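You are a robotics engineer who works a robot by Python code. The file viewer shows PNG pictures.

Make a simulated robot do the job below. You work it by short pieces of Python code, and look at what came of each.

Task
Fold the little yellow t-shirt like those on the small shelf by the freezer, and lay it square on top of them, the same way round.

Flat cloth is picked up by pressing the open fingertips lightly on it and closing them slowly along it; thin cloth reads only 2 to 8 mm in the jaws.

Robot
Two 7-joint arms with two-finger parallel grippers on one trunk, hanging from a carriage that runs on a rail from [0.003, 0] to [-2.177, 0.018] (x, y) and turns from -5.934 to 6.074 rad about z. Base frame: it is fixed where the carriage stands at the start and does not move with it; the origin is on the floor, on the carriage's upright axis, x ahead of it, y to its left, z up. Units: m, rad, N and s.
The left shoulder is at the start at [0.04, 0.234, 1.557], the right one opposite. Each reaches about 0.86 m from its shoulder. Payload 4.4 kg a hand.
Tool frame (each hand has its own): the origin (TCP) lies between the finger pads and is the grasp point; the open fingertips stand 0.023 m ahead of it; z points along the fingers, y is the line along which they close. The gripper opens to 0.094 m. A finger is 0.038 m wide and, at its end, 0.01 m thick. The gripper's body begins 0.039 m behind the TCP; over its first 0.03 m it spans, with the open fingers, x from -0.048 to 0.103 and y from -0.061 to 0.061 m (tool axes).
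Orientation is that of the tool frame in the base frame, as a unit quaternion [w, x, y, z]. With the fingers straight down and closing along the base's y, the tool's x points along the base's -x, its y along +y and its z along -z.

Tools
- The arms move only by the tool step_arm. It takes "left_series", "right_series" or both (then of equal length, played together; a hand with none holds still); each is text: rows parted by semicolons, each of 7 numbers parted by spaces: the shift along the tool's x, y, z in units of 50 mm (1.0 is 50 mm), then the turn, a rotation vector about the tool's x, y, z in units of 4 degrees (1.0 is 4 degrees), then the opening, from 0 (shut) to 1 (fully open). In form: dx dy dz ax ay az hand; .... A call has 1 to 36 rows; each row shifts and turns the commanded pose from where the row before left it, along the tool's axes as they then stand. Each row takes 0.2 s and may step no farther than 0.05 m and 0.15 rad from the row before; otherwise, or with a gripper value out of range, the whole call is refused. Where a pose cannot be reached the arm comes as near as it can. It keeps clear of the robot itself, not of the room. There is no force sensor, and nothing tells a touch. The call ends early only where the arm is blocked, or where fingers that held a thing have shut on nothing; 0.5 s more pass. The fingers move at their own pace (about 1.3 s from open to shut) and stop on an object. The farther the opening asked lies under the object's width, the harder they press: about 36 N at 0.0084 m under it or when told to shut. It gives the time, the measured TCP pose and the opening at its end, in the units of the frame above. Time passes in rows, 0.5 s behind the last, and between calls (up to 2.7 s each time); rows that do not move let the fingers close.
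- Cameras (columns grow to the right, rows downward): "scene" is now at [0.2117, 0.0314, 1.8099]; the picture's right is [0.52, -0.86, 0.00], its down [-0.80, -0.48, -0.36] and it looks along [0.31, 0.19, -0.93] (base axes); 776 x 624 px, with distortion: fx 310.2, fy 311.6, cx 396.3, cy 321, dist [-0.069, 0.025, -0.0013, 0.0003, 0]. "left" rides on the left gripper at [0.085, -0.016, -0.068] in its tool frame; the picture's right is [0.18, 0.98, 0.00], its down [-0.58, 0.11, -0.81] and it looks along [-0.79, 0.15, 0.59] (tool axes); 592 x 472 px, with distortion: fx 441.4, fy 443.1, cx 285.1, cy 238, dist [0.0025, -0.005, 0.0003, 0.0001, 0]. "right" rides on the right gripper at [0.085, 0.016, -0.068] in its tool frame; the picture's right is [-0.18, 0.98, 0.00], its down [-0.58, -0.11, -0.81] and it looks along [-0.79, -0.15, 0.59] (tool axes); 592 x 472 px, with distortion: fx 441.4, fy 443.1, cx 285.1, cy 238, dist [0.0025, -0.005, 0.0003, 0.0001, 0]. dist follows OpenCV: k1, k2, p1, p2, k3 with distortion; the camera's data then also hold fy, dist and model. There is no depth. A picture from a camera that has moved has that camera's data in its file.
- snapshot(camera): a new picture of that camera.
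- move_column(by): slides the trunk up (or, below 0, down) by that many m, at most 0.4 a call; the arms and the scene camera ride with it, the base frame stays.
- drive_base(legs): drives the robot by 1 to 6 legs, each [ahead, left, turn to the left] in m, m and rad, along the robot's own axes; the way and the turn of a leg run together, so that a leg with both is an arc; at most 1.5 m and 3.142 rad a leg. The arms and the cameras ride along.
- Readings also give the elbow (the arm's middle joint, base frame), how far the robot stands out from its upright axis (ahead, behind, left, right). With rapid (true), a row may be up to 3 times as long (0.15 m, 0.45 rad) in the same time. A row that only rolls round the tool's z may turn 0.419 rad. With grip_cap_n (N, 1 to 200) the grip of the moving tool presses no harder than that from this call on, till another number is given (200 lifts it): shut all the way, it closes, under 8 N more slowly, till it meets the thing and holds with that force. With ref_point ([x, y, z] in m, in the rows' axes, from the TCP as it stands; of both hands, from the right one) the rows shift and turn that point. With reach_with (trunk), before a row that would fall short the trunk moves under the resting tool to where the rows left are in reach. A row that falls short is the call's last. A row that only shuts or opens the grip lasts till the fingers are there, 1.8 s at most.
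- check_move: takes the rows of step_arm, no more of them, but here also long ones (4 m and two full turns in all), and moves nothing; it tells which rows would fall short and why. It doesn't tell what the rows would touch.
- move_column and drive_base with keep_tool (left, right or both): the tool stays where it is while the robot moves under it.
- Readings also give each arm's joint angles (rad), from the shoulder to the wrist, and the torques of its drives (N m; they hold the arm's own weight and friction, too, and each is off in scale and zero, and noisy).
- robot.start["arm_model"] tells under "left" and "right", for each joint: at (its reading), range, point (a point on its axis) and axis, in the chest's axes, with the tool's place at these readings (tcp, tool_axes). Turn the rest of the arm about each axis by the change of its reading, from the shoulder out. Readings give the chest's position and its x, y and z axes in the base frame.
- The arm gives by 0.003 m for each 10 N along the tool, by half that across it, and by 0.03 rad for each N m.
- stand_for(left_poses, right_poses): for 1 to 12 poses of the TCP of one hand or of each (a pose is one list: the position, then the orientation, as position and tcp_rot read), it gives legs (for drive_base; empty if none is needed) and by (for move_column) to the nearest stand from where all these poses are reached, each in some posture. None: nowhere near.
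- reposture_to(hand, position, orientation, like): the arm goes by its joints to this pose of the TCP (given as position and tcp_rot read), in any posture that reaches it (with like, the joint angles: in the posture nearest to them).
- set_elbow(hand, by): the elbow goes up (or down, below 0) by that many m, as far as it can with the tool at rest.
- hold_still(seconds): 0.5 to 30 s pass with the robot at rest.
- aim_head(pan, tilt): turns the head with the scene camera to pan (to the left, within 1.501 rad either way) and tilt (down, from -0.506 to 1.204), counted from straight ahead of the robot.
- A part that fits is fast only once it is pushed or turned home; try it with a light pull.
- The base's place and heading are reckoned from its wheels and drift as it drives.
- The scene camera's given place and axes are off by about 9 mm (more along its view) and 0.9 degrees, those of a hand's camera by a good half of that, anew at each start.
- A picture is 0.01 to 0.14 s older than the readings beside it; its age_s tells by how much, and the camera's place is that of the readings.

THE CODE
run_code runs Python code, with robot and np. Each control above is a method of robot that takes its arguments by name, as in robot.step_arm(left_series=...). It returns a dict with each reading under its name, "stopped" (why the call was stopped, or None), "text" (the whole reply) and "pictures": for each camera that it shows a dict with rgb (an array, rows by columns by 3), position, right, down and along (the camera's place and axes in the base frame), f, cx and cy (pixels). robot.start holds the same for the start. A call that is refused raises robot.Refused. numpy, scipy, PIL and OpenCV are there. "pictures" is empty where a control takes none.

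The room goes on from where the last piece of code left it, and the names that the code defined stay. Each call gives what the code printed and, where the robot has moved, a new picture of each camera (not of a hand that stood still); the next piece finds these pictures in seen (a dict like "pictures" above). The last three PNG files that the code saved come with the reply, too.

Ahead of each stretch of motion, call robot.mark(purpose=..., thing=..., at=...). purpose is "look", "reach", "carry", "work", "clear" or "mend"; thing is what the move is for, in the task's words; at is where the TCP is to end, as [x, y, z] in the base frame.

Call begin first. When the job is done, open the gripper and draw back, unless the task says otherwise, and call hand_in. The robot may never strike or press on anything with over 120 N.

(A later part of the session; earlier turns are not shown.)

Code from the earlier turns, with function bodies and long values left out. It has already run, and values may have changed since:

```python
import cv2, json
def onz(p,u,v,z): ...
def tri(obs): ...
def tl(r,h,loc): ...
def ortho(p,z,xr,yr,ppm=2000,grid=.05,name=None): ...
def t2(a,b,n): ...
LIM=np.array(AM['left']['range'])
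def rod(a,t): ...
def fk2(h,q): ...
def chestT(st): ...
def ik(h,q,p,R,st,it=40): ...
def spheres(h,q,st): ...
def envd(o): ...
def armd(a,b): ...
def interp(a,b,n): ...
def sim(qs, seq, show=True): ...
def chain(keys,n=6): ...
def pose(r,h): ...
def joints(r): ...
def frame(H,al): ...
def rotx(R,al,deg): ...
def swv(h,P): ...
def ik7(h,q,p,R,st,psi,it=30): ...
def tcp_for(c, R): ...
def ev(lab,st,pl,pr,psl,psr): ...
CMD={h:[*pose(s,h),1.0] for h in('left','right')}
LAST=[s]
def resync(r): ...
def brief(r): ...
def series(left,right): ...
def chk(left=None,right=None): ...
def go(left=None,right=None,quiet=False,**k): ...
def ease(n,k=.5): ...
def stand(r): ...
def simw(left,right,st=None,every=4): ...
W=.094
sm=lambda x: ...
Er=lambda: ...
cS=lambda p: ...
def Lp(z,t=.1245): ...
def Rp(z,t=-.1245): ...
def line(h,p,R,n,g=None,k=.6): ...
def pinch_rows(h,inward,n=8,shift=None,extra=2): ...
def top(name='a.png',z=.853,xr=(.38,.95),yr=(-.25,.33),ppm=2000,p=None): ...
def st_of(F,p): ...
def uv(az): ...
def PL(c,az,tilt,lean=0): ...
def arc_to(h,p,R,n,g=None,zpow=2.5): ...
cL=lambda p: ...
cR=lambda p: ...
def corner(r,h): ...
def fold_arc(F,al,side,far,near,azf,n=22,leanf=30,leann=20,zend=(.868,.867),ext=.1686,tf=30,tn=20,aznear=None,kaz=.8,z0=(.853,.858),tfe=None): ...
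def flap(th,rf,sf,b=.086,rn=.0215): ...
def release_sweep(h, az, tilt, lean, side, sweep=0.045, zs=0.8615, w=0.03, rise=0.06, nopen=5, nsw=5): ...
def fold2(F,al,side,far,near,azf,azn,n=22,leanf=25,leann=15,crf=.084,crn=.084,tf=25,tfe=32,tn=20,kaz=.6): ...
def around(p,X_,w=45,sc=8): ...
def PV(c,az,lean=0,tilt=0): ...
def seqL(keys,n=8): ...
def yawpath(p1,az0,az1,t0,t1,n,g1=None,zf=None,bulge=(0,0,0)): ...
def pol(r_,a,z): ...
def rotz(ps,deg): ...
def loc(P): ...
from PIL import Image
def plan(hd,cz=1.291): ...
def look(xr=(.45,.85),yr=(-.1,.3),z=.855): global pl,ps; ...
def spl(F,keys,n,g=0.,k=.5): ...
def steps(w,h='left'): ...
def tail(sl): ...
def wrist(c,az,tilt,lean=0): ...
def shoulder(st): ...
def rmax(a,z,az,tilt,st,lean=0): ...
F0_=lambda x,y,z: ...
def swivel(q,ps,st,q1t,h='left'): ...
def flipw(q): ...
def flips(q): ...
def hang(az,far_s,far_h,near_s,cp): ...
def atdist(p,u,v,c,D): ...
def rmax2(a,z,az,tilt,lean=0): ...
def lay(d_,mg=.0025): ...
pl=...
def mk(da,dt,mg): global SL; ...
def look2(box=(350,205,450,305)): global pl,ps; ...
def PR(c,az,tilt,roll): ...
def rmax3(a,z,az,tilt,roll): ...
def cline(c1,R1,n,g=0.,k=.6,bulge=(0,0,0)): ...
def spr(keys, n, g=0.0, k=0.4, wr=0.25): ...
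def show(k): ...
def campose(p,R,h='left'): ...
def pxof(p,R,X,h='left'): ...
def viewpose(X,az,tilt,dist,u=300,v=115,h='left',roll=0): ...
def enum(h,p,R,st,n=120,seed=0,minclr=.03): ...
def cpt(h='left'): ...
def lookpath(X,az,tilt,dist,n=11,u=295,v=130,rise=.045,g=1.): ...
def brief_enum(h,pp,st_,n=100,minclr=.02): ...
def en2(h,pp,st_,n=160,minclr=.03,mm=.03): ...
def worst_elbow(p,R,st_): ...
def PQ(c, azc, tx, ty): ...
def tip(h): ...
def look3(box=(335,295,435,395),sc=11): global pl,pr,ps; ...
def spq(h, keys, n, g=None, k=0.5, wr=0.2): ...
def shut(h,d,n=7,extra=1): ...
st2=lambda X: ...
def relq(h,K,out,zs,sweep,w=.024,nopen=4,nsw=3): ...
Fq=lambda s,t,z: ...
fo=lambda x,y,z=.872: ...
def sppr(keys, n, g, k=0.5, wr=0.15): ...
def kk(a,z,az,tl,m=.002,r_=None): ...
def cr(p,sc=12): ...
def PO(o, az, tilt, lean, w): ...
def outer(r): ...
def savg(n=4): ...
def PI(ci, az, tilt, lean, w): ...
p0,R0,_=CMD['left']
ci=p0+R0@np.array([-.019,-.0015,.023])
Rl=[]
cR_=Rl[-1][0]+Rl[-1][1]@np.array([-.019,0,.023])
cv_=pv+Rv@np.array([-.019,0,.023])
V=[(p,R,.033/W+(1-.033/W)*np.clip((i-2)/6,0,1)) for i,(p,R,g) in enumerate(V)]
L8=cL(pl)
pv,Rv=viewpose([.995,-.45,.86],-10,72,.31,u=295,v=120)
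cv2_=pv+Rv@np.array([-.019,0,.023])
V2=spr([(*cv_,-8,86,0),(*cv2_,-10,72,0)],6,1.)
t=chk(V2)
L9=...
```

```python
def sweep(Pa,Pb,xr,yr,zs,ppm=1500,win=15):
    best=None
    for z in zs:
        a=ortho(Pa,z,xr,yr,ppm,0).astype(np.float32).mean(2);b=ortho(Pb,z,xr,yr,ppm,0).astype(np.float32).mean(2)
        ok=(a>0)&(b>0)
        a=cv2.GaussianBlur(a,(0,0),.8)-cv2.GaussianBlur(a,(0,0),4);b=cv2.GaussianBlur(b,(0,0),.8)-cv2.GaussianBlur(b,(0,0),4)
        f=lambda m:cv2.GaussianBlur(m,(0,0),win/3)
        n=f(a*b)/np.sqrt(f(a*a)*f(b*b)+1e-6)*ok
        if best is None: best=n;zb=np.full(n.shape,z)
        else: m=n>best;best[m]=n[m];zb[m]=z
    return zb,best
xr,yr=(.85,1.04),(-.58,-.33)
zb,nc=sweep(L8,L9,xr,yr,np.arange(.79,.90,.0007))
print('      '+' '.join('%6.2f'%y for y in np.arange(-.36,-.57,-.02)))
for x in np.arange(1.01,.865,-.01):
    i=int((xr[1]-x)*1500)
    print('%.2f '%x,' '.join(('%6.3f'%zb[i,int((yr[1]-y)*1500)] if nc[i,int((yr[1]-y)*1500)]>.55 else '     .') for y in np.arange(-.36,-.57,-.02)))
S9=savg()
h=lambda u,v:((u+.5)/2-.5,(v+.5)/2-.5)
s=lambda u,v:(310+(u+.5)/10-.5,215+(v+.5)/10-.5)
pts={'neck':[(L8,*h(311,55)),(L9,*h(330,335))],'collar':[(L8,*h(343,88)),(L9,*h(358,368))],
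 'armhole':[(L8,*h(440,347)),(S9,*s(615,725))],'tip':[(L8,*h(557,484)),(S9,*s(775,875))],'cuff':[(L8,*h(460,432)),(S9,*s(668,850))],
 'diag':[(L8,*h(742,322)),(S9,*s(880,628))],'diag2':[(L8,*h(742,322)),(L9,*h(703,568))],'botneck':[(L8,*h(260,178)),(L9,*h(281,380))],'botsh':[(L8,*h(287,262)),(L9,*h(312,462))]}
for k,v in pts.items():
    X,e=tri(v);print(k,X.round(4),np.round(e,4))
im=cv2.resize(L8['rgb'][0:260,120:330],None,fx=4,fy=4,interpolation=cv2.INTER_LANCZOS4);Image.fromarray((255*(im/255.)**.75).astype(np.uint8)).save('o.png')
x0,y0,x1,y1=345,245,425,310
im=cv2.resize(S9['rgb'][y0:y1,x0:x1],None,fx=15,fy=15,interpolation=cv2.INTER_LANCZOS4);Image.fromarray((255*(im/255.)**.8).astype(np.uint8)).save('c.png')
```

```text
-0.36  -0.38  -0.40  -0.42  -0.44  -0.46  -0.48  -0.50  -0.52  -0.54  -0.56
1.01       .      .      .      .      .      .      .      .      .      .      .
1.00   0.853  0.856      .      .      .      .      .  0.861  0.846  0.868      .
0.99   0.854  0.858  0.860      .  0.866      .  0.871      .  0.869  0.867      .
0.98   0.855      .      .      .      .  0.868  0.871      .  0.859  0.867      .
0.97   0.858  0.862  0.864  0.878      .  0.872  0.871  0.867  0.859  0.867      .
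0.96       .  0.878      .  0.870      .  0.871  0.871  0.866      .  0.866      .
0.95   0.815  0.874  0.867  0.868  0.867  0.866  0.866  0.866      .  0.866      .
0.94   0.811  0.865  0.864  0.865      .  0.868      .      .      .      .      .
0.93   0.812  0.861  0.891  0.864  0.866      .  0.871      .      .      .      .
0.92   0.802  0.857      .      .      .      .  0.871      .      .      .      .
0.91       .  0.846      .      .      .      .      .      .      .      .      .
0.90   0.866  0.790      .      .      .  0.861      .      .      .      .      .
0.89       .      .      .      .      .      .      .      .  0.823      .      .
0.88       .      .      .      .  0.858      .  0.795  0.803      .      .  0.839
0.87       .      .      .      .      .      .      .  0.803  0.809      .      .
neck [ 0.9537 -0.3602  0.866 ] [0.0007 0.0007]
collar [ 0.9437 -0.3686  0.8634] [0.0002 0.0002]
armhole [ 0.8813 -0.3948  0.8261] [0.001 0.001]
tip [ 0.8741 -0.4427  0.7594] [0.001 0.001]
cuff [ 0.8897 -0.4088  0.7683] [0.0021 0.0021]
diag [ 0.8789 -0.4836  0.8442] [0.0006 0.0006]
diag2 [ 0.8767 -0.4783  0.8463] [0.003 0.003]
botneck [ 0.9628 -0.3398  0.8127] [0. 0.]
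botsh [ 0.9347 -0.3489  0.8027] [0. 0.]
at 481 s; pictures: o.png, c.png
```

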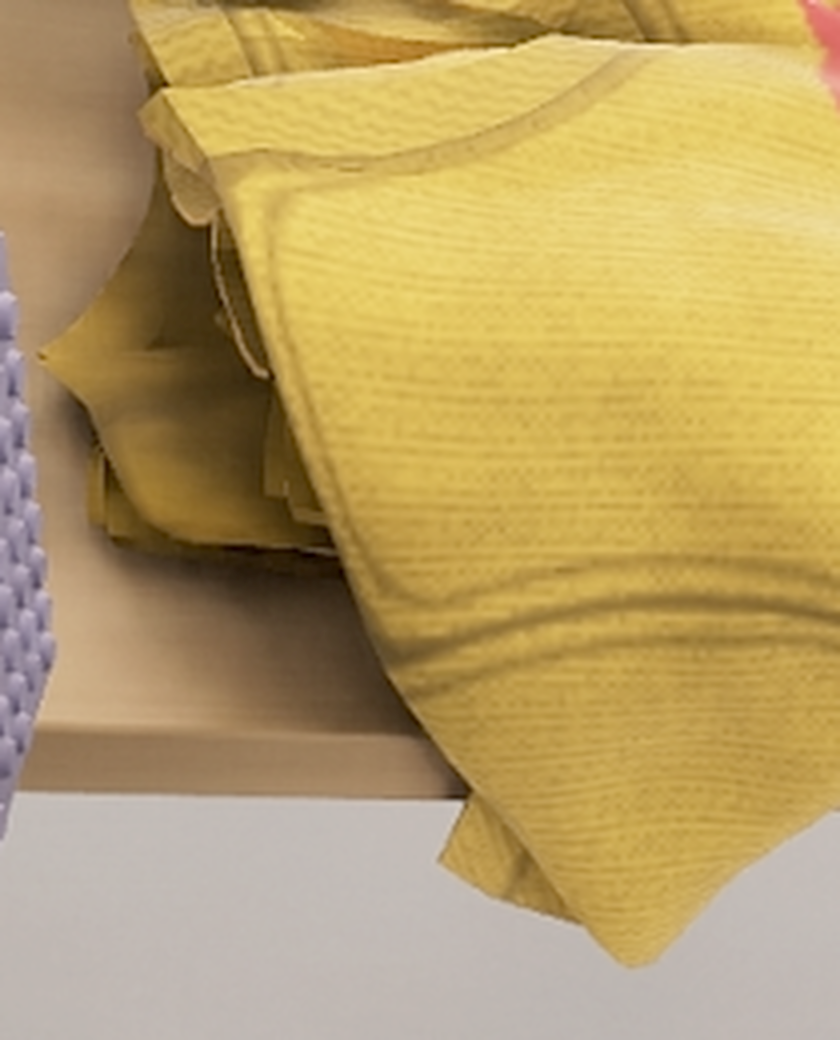

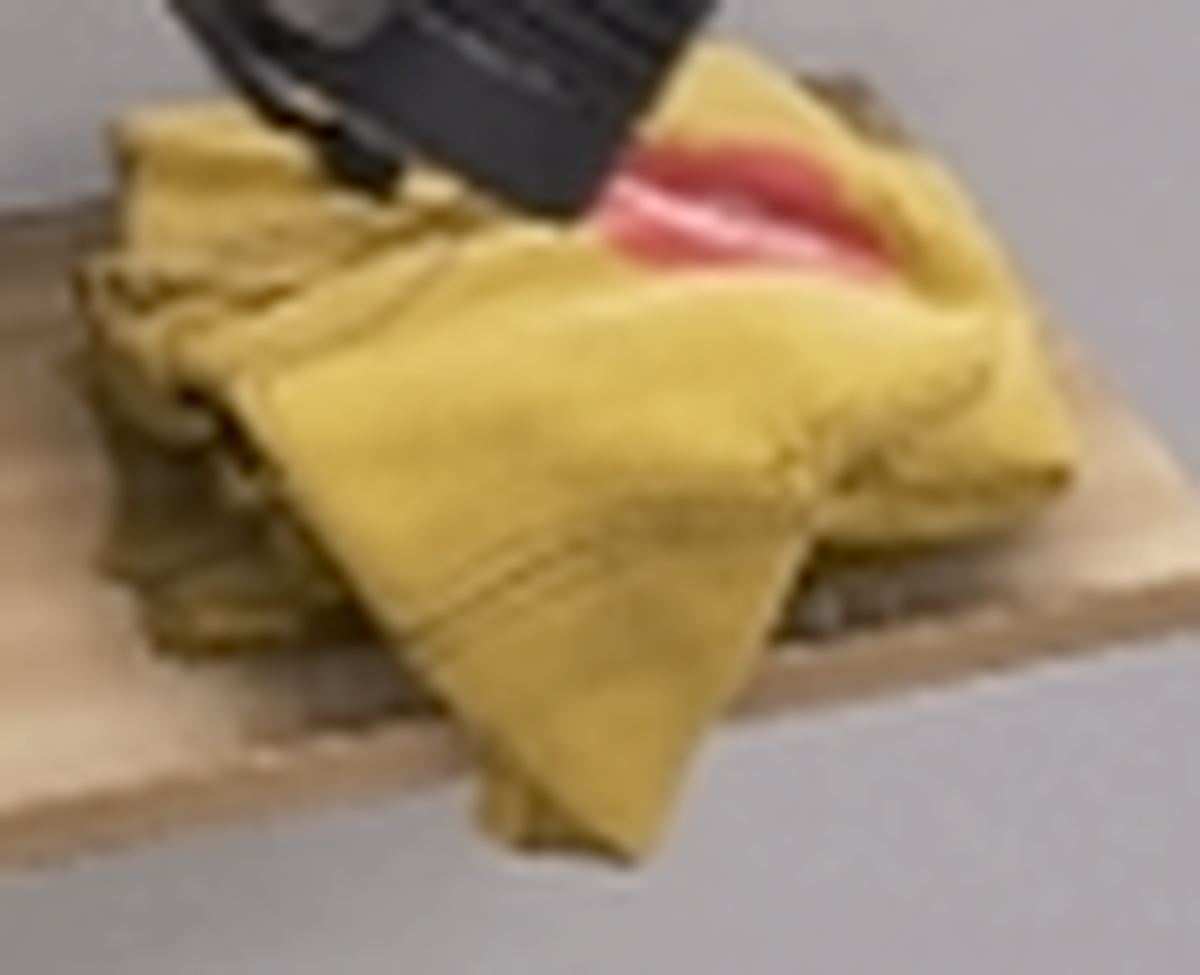

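```python
import linecache,re
names=sorted([k for k in linecache.cache if re.fullmatch(r'code\d+',k)],key=lambda s:int(s[4:]))
print(len(names))
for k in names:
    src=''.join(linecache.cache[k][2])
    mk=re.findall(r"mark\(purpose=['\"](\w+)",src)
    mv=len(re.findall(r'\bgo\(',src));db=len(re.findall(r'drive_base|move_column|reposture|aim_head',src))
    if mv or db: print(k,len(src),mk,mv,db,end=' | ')
```

```text
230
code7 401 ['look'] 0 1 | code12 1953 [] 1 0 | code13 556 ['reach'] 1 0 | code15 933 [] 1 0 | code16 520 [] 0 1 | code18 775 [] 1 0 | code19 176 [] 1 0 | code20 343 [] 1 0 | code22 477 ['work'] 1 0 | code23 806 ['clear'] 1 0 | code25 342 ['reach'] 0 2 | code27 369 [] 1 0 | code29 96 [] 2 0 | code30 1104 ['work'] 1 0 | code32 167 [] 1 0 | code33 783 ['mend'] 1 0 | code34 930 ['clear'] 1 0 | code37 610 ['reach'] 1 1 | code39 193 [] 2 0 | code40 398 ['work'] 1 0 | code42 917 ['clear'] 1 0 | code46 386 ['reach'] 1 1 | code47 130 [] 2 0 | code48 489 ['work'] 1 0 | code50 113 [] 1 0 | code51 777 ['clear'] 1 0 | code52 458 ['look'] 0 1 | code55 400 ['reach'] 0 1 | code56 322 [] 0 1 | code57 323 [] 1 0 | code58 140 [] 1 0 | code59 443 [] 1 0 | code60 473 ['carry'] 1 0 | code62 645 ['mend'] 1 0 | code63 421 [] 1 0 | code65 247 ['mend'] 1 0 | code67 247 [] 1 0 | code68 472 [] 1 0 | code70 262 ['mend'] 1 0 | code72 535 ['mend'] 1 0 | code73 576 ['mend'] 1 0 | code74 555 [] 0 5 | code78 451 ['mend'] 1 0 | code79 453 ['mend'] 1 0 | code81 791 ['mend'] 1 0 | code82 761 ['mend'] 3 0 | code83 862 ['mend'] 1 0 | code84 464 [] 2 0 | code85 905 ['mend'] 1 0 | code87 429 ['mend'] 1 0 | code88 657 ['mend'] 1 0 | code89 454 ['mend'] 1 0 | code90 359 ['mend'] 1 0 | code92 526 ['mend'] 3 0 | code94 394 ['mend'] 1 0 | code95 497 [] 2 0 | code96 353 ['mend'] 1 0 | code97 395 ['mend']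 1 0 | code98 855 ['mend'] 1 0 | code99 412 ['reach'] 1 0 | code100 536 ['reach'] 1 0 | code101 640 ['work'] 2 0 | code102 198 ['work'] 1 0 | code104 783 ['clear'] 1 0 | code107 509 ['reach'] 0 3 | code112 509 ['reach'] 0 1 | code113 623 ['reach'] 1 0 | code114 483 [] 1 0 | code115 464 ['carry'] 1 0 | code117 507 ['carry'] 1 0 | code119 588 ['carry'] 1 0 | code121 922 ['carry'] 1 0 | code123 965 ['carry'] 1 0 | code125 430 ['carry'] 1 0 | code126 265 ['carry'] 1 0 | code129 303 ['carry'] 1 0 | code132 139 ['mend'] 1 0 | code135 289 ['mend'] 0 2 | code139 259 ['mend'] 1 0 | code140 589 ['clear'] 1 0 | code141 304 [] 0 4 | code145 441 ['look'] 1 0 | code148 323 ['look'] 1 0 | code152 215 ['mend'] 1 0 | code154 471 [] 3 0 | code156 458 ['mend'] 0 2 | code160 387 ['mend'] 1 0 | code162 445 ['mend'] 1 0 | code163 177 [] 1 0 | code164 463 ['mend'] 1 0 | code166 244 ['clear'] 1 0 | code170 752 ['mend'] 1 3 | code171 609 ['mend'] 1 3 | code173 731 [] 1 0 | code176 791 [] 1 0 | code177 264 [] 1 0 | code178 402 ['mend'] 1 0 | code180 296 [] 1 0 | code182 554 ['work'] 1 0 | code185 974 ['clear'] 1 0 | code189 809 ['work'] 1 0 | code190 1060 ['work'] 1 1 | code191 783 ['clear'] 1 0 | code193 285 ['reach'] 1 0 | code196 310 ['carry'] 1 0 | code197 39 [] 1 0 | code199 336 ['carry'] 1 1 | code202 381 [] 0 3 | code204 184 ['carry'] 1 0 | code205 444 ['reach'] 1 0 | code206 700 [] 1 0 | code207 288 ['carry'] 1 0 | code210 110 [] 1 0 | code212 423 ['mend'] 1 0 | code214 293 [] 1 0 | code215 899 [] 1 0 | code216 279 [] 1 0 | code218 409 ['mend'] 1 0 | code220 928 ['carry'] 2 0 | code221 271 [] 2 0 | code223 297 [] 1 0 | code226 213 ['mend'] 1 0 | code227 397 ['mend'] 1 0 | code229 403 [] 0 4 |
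at 481 s; pictures: none, as the robot has not moved
```

```python
print(LIM.round(2))
def PI2(ci,az,tilt,lean,w,side=1):
    # pose from the low corner of one pad's face: side=+1 the tool +y finger, -1 the other
    p,R=PL([0,0,0],az,tilt,lean);return PL(np.array(ci)-side*R[:,1]*(w/2),az,tilt,lean)
r=LAST[0];st=stand(r)
for xc in (.78,.84,.90):
    print('xc',xc)
    seq=[('pin',st,PL([.985,-.39,.845],-8,60,0),None),('',st,PL([.95,-.25,.88],-5,50),None),('',st,PL([xc+.02,-.08,.87],0,35),None),('',st,PL([xc,.05,.87],0,25),None),('end',st,PL([xc,.17,.86],0,20,0),None),
     ('',st,PL([xc,.12,.98],0,15,-5),None),('apex',st,PL([xc,0,1.02],0,15,0),None),('',st,PL([xc,-.12,.98],0,15,-10),None),('open',st,PL([xc,-.18,.86],0,12,-15),None),
     ('',st,PL([xc-.1,-.12,.92],0,10),None),('cuff',st,PL([xc-.22,-.07,.852],0,8),None),('over',st,PL([xc-.08,-.08,.97],0,15),None),('in',st,PL([xc+.05,-.08,.87],0,25),None)]
    q,o=sim(joints(r),seq)
```

```text
[[-1.15  2.97]
 [-0.4   2.57]
 [-2.57  2.57]
 [ 0.03  2.51]
 [-2.86  2.86]
 [-2.01  2.01]
 [-3.    3.  ]]
xc 0.78
pin     err 0.000 0.000 arms 0.345 L lid 0.116 R table 0.056 elb [ 0.57 -0.21  1.07] [-0.55 -0.17  1.02] [ 0.2  1.6 -1.2  0.6 -1.9  0.4  1.5] [ 1.3  0.8 -1.5  2.   1.1 -1.3 -2.1]
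end     err 0.023 0.000 arms 0.345 L lid 0.074 R table 0.056 elb [0.5  0.06 1.27] [-0.55 -0.17  1.02] [ 0.8  2.5 -2.5  1.4 -2.8 -0.4  2.4] [ 1.3  0.8 -1.5  2.   1.1 -1.3 -2.1]
apex    err 0.000 0.000 arms 0.345 L table 0.125 R table 0.056 elb [ 0.48 -0.1   1.36] [-0.55 -0.17  1.02] [ 0.2  2.5 -2.2  1.5 -2.8 -0.7  2.7] [ 1.3  0.8 -1.5  2.   1.1 -1.3 -2.1]
open    err 0.000 0.000 arms 0.345 L lid 0.055 R table 0.056 elb [ 0.54 -0.12  1.28] [-0.55 -0.17  1.02] [ 0.3  2.2 -1.9  1.6 -2.6 -0.5  2.7] [ 1.3  0.8 -1.5  2.   1.1 -1.3 -2.1]
cuff    err 0.000 0.000 arms 0.345 L lid 0.058 R table 0.056 elb [ 0.48 -0.07  1.36] [-0.55 -0.17  1.02] [ 0.3  2.5 -2.   2.3 -2.7  0.   2.6] [ 1.3  0.8 -1.5  2.   1.1 -1.3 -2.1]
over    err 0.000 0.000 arms 0.345 L table 0.125 R table 0.056 elb [ 0.45 -0.18  1.37] [-0.55 -0.17  1.02] [-0.1  2.5 -2.   1.9 -2.4 -0.5  2.5] [ 1.3  0.8 -1.5  2.   1.1 -1.3 -2.1]
in      err 0.000 0.000 arms 0.345 L lid 0.076 R table 0.056 elb [ 0.54 -0.14  1.27] [-0.55 -0.17  1.02] [ 0.1  2.2 -2.1  1.5 -2.3 -0.3  2.4] [ 1.3  0.8 -1.5  2.   1.1 -1.3 -2.1]
xc 0.84
pin     err 0.000 0.000 arms 0.345 L lid 0.116 R table 0.056 elb [ 0.57 -0.21  1.07] [-0.55 -0.17  1.02] [ 0.2  1.6 -1.2  0.6 -1.9  0.4  1.5] [ 1.3  0.8 -1.5  2.   1.1 -1.3 -2.1]
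end     err 0.047 0.000 arms 0.345 L lid 0.080 R table 0.056 elb [0.52 0.05 1.25] [-0.55 -0.17  1.02] [ 0.9  2.5 -2.5  1.3 -2.8 -0.5  2.4] [ 1.3  0.8 -1.5  2.   1.1 -1.3 -2.1]
apex    err 0.000 0.000 arms 0.345 L table 0.125 R table 0.056 elb [ 0.51 -0.09  1.31] [-0.55 -0.17  1.02] [ 0.3  2.3 -2.3  1.2 -2.8 -0.9  2.8] [ 1.3  0.8 -1.5  2.   1.1 -1.3 -2.1]
open    err 0.000 0.000 arms 0.345 L lid 0.055 R table 0.056 elb [ 0.56 -0.13  1.24] [-0.55 -0.17  1.02] [ 0.3  2.1 -2.   1.3 -2.6 -0.6  2.8] [ 1.3  0.8 -1.5  2.   1.1 -1.3 -2.1]
cuff    err 0.000 0.000 arms 0.345 L lid 0.058 R table 0.056 elb [ 0.49 -0.09  1.34] [-0.55 -0.17  1.02] [ 0.3  2.4 -2.   2.1 -2.7 -0.1  2.7] [ 1.3  0.8 -1.5  2.   1.1 -1.3 -2.1]
over    err 0.000 0.000 arms 0.345 L table 0.125 R table 0.056 elb [ 0.48 -0.14  1.35] [-0.55 -0.17  1.02] [ 0.1  2.4 -2.   1.7 -2.7 -0.6  2.8] [ 1.3  0.8 -1.5  2.   1.1 -1.3 -2.1]
in      err 0.000 0.000 arms 0.345 L lid 0.076 R table 0.056 elb [ 0.56 -0.13  1.23] [-0.55 -0.17  1.02] [ 0.3  2.1 -2.2  1.2 -2.6 -0.5  2.8] [ 1.3  0.8 -1.5  2.   1.1 -1.3 -2.1]
xc 0.9
pin     err 0.000 0.000 arms 0.345 L lid 0.116 R table 0.056 elb [ 0.57 -0.21  1.07] [-0.55 -0.17  1.02] [ 0.2  1.6 -1.2  0.6 -1.9  0.4  1.5] [ 1.3  0.8 -1.5  2.   1.1 -1.3 -2.1]
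end     err 0.003 0.000 arms 0.345 L lid 0.057 R table 0.056 elb [0.57 0.   1.02] [-0.55 -0.17  1.02] [-1.1  1.1 -2.5  0.5 -0.7 -1.4  2.5] [ 1.3  0.8 -1.5  2.   1.1 -1.3 -2.1]
apex    err 0.007 0.000 arms 0.345 L table 0.125 R table 0.056 elb [ 0.59 -0.15  1.09] [-0.55 -0.17  1.02] [-1.1  1.5 -2.5  0.9 -1.  -1.7  2.6] [ 1.3  0.8 -1.5  2.   1.1 -1.3 -2.1]
open    err 0.000 0.000 arms 0.345 L lid 0.055 R table 0.056 elb [ 0.57 -0.22  1.12] [-0.55 -0.17  1.02] [-0.9  1.8 -1.8  0.9 -1.6 -1.2  2.7] [ 1.3  0.8 -1.5  2.   1.1 -1.3 -2.1]
cuff    err 0.000 0.000 arms 0.345 L lid 0.058 R table 0.056 elb [ 0.51 -0.31  1.19] [-0.55 -0.17  1.02] [-0.9  2.1 -1.7  1.9 -1.6 -1.   2. ] [ 1.3  0.8 -1.5  2.   1.1 -1.3 -2.1]
over    err 0.000 0.000 arms 0.345 L table 0.125 R table 0.056 elb [ 0.53 -0.28  1.18] [-0.55 -0.17  1.02] [-0.9  2.  -2.   1.4 -1.7 -1.3  2.3] [ 1.3  0.8 -1.5  2.   1.1 -1.3 -2.1]
in      err 0.000 0.000 arms 0.345 L lid 0.076 R table 0.056 elb [ 0.58 -0.18  1.09] [-0.55 -0.17  1.02] [-0.9  1.6 -2.   0.7 -1.6 -1.   2.6] [ 1.3  0.8 -1.5  2.   1.1 -1.3 -2.1]
at 481 s; pictures: none, as the robot has not moved
```

```python
AZ,TL=-7,60;w0=.052
ci=np.array([.987,-.393,.8452])
pp=PI2(ci,AZ,TL,-13,w0);cc=pp[0]+pp[1]@np.array([-.019,0,.023]);print(cc)
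Dn=sppr([(*cv2_,-10,72,0),(.955,-.376,.94,-8,64,-6),(cc[0]-.002,cc[1],.885,AZ,TL,-12),(*cc,AZ,TL,-13)],12,w0/W)
Dn=[(p,R,1+(w0/W-1)*min(1,(i+1)/7)) for i,(p,R,g) in enumerate(Dn)]
Pn=[];n=8
for i in range(1,n+3):
    fs=np.clip((i-1)/(n-1),0,1);w_=w0+(.005-w0)*fs
    Pn.append((*PI2(ci,AZ,TL,-13*(1-fs),w_),w0/W*max(0,1-i/n)))
    print((Pn[-1][0]+Pn[-1][1]@np.array([-.019,-w_/2,.023])).round(4),end=' ')
print(steps(Dn+Pn));t=chk(Dn+Pn)
if 'every row' in t:
    robot.mark(purpose='mend',thing='little yellow t-shirt (take it back to the lid)',at=[float(v) for v in Pn[-1][0]])
    r=go(Dn)
    Image.fromarray(robot.snapshot(camera='left')['pictures']['left']['rgb']).resize((1184,944)).save('a.png')
    r=go(Pn)
    look2((310,215,430,315))
```

```text
[ 0.9901 -0.3679  0.8394]
[ 0.9932 -0.3427  0.8335] [ 0.9924 -0.3489  0.8364] [ 0.9916 -0.3552  0.839 ] [ 0.9908 -0.3616  0.8411] [ 0.99   -0.3682  0.8428] [ 0.9892 -0.3747  0.844 ] [ 0.9884 -0.3814  0.8448] [ 0.9876 -0.388   0.8452] [ 0.9876 -0.388   0.8452] [ 0.9876 -0.388   0.8452] (np.float64(0.0231), 0.051)
check: every row is in reach
t 484.3 stopped None base [-0.001, 0.0003, -1.836] chest [0.0001, -0.0001, 1.0858]
left [ 0.9798 -0.3622  0.8674] dev mm [-0.7 -1.9  0.8] deg 0.25 w 0.051 elb [0.578, -0.2, 1.09] 
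   q [0.272, 1.663, -1.501, 0.677, -2.089, 0.206, 2.065] tau [1.36, 19.98, 2.71, -8.95, -0.09, 0.36, -0.12]
right [-0.3062 -0.4472  0.8533] dev mm [ 0.2 -0.1  0. ] deg 0.00 w 0.0417 elb [-0.55, -0.173, 1.018] 
   q [1.316, 0.815, -1.491, 2.023, 1.073, -1.342, -2.149] tau [19.67, 3.44, 7.01, 1.09, -0.79, 0.08, 0.2]
t 486.7 stopped None base [-0.001, 0.0002, -1.836] chest [-0.0, -0.0, 1.0858]
left [ 0.9765 -0.3908  0.8741] dev mm [-0.5 -1.6  0.9] deg 0.18 w 0.0028 elb [0.573, -0.215, 1.064] 
   q [0.356, 1.581, -1.281, 0.539, -1.936, 0.442, 1.44] tau [2.42, 18.83, 3.28, -8.16, -0.36, -0.08, 0.01]
right [-0.3063 -0.4471  0.8533] dev mm [0.1 0.  0. ] deg 0.00 w 0.0417 elb [-0.55, -0.173, 1.018] 
   q [1.316, 0.815, -1.491, 2.023, 1.073, -1.344, -2.149] tau [19.57, 3.85, 7.08, 1.1, -0.78, 0.09, 0.16]
at 487 s; pictures: scene, left, a.png, l.png, c.png
```

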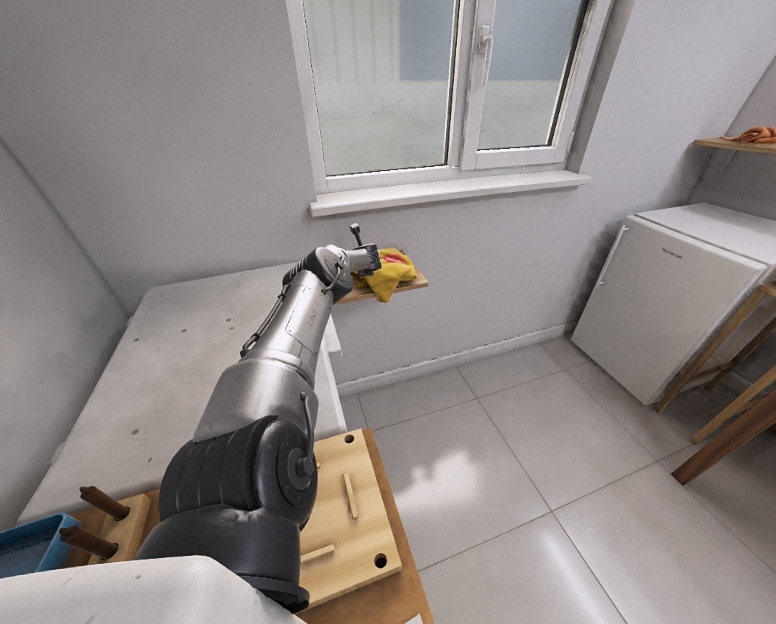

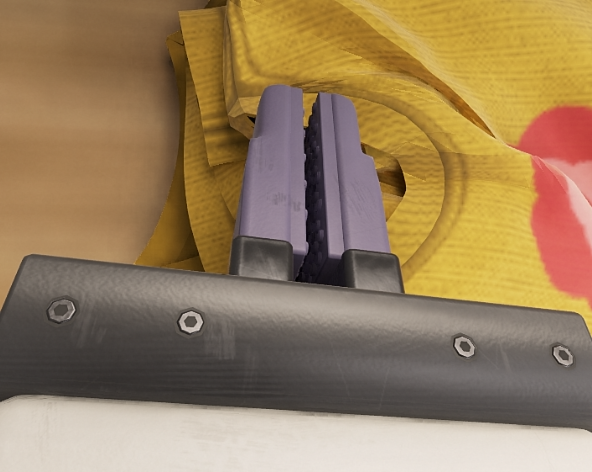

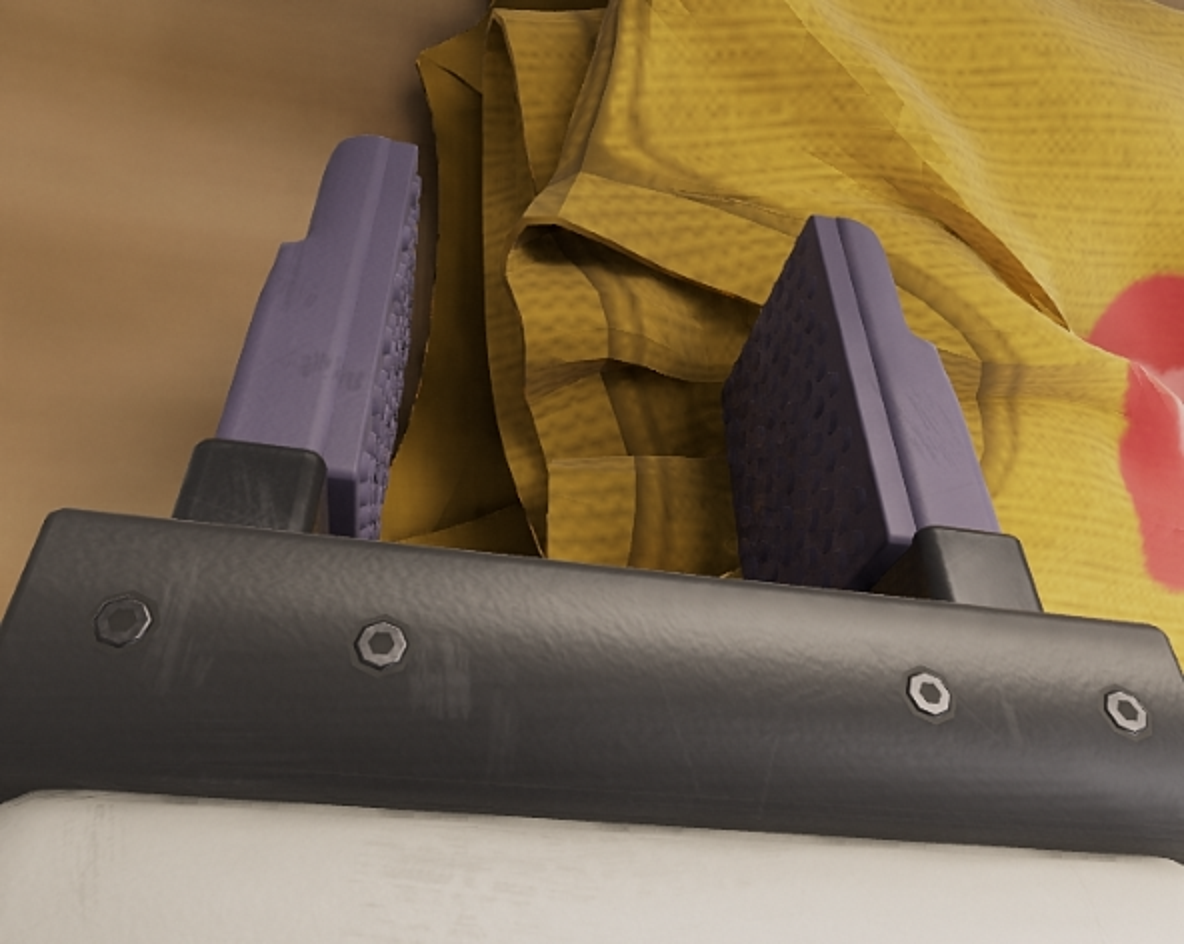

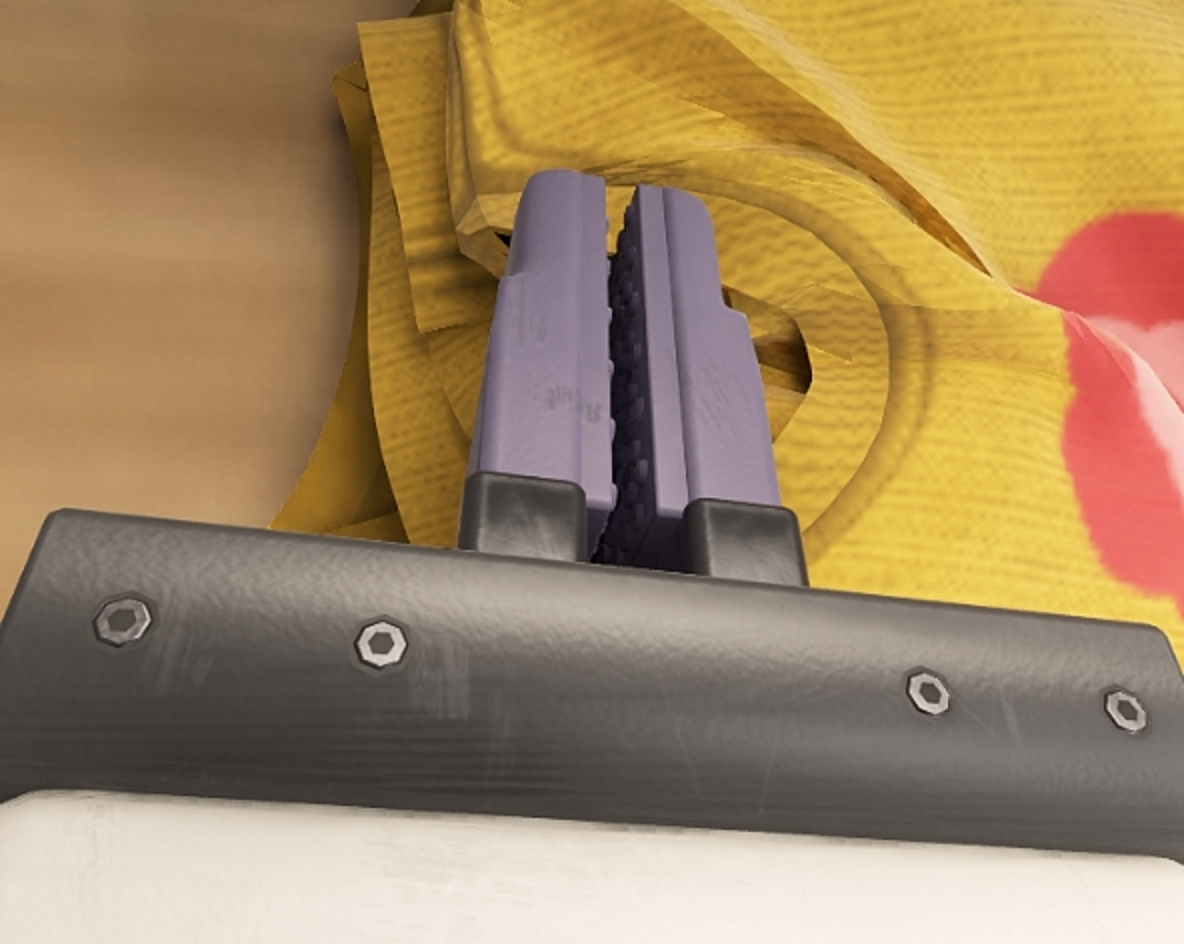

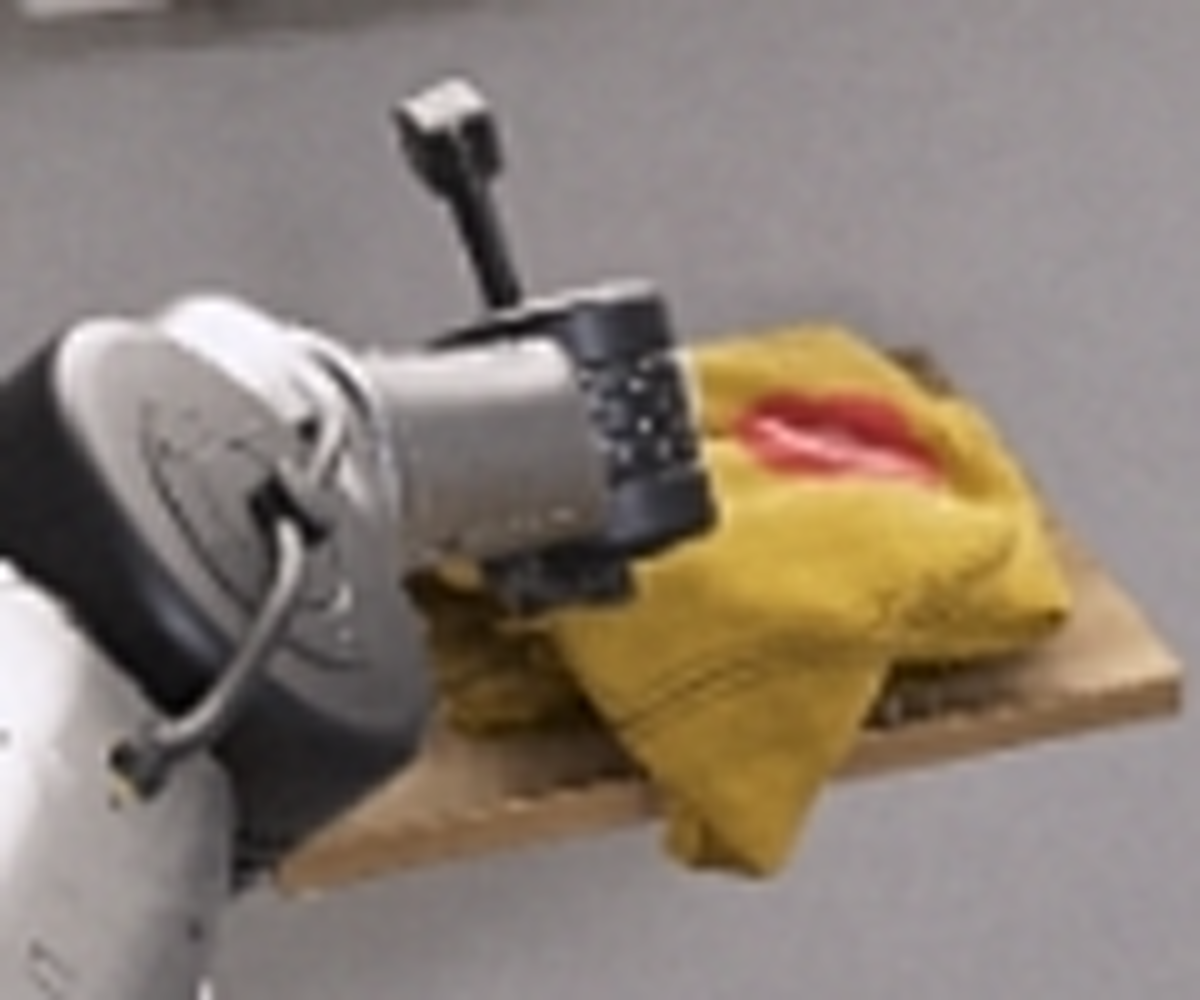

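```python
ci2=ci+[0,0,0]
seqp=[(.005,0,.30),(.018,-6,.55),(.034,-11,.62),(.050,-16,.60),(.057,-22,.057/W),(.057,-24.5,.057/W),(.057,-24.5,.049/W),(.049,-27.5,.041/W),(.041,-29,.033/W),(.033,-26,.025/W),(.025,-18.5,.016/W),(.016,-12,.008/W),(.008,-6,0),(.005,0,0),(.005,0,0)]
Pn=[]
for w_,ln,g in seqp:
    Pn.append((*PI2(ci2,AZ,TL,ln,w_),min(g,.057/W)))
    p,R=Pn[-1][:2];print((p+R@np.array([-.019,-w_/2,.023])).round(4),(p+R@np.array([-.048,-.061,-.039])).round(3))
print(steps(Pn));t=chk(Pn)
if 'every row' in t:
    r=go(Pn[:6],quiet=True)
    La=cL(robot.snapshot(camera='left')['pictures']['left']);Image.fromarray(La['rgb']).resize((1184,944)).save('a.png')
    print('hem corner',tri([(La,*h(0,0)),(L9,*h(323,122))])[0] if False else '')
    brief(r)
```

```text
[ 0.9876 -0.388   0.8452] [ 0.927 -0.322  0.851]
[ 0.9892 -0.3752  0.8433] [ 0.928 -0.315  0.844]
[ 0.9911 -0.3599  0.8387] [ 0.929 -0.308  0.836]
[ 0.9929 -0.3453  0.8314] [ 0.93  -0.301  0.827]
[ 0.9934 -0.3405  0.8238] [ 0.93  -0.3    0.817]
[ 0.9933 -0.3415  0.8216] [ 0.93  -0.301  0.813]
[ 0.9933 -0.3415  0.8216] [ 0.93  -0.301  0.813]
[ 0.9923 -0.3499  0.8226] [ 0.929 -0.307  0.811]
[ 0.9914 -0.3574  0.8253] [ 0.928 -0.311  0.811]
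[ 0.9906 -0.3636  0.8307] [ 0.928 -0.313  0.817]
[ 0.9899 -0.3695  0.8373] [ 0.928 -0.314  0.827]
[ 0.9889 -0.3775  0.8419] [ 0.928 -0.316  0.837]
[ 0.988  -0.3851  0.8444] [ 0.927 -0.32   0.844]
[ 0.9876 -0.388   0.8452] [ 0.927 -0.322  0.851]
[ 0.9876 -0.388   0.8452] [ 0.927 -0.322  0.851]
(np.float64(0.0106), 0.131)
check: every row is in reach
hem corner 
t 488.8 stopped None base [-0.0011, 0.0003, -1.836] chest [-0.0001, -0.0, 1.0858]
left [ 0.9807 -0.3561  0.8594] dev mm [-0.5 -1.6  0.6] deg 0.61 w 0.0574 elb [0.581, -0.188, 1.085] 
   q [0.623, 1.665, -1.868, 0.693, -2.855, 0.138, 2.99] tau [-0.13, 16.93, 3.11, -8.95, 0.0, 0.94, -0.1]
right [-0.3065 -0.447   0.8533] dev mm [-0.1  0.1  0. ] deg 0.00 w 0.0417 elb [-0.55, -0.173, 1.018] 
   q [1.316, 0.815, -1.491, 2.023, 1.075, -1.342, -2.149] tau [19.55, 3.56, 6.97, 1.1, -0.78, 0.12, 0.21]
at 489 s; pictures: scene, left, a.png
```

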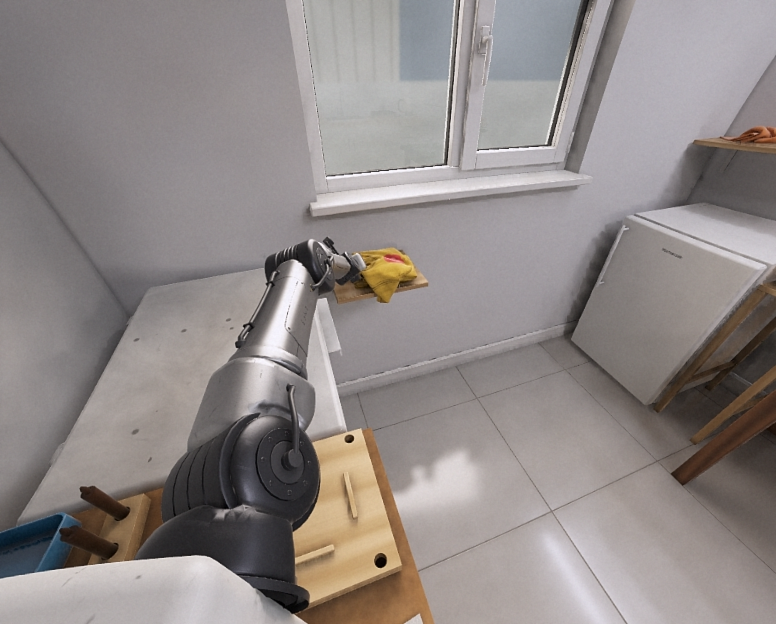

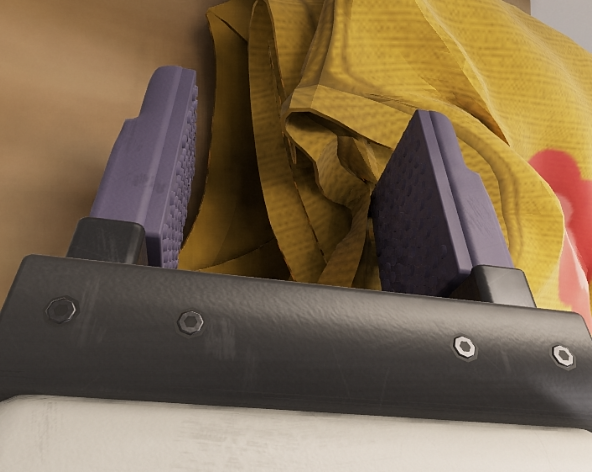

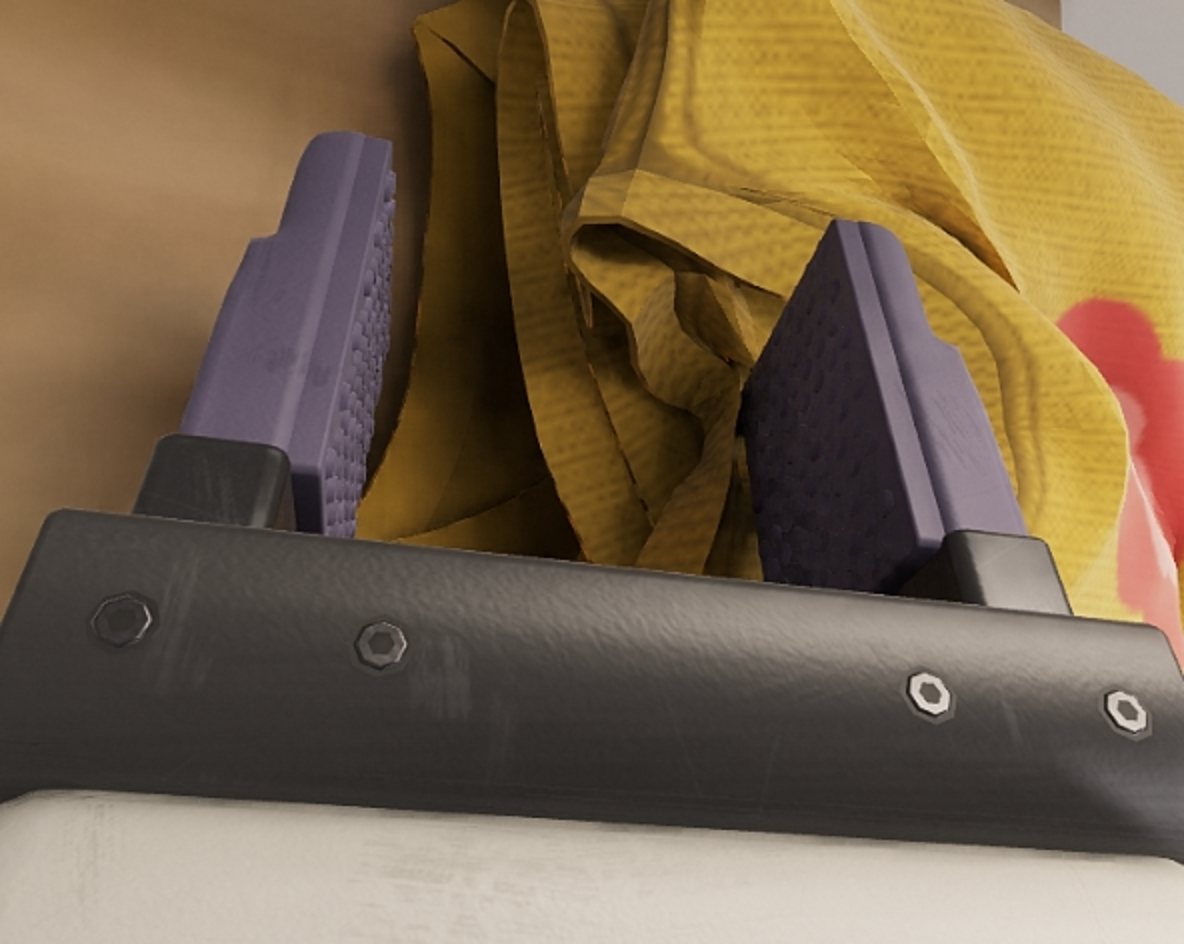

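```python
Lp=cL(pl)
ea=[(497,100),(500,200),(512,300),(535,420),(560,500),(585,560)];eb=[(372,200),(368,300),(375,400),(390,480),(410,545)]
for z in (.825,.83,.835,.84,.845):
    A_=np.array([onz(La,*h(*u),z) for u in ea]);B_=np.array([onz(Lp,*h(*u),z) for u in eb])
    print(z,[round(float(np.interp(x,A_[::-1,0],A_[::-1,1])),4) for x in(.98,.99,1.0)],[round(float(np.interp(x,B_[::-1,0],B_[::-1,1])),4) for x in(.98,.99,1.0)])
t=chk(Pn[6:])
```

```text
0.825 [-0.3705, -0.3676, -0.3654] [-0.3626, -0.3611, -0.3604]
0.83 [-0.3672, -0.3645, -0.3623] [-0.3628, -0.3613, -0.3606]
0.835 [-0.364, -0.3613, -0.3591] [-0.3629, -0.3615, -0.3608]
0.84 [-0.3607, -0.3582, -0.356] [-0.363, -0.3618, -0.3611]
0.845 [-0.3575, -0.355, -0.3529] [-0.3632, -0.362, -0.3613]
check: every row is in reach
at 489 s; pictures: scene
```

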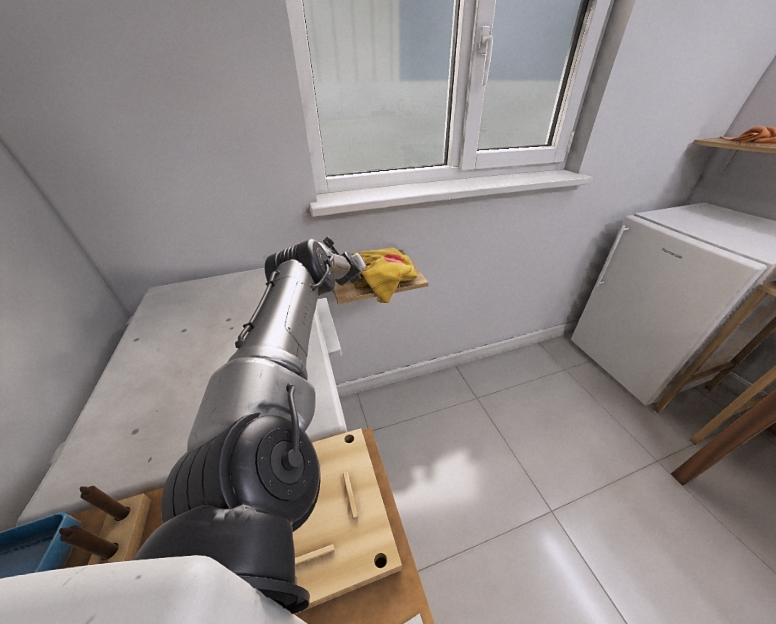

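```python
r=go(Pn[6:])
look2((310,215,430,315))
```

```text
t 491.6 stopped None base [-0.001, 0.0002, -1.836] chest [0.0001, -0.0001, 1.0858]
left [ 0.9758 -0.3911  0.8738] dev mm [-1.2 -1.9  0.6] deg 0.30 w 0.0039 elb [0.573, -0.214, 1.066] 
   q [0.382, 1.585, -1.311, 0.55, -1.941, 0.442, 1.45] tau [3.59, 18.52, 3.77, -8.15, -0.21, -0.07, -0.06]
right [-0.3062 -0.4472  0.8533] dev mm [ 0.2 -0.1  0. ] deg 0.00 w 0.0417 elb [-0.55, -0.173, 1.018] 
   q [1.316, 0.815, -1.491, 2.023, 1.073, -1.342, -2.149] tau [19.53, 3.86, 7.13, 1.22, -0.79, 0.07, 0.24]
at 492 s; pictures: scene, left, l.png, c.png
```

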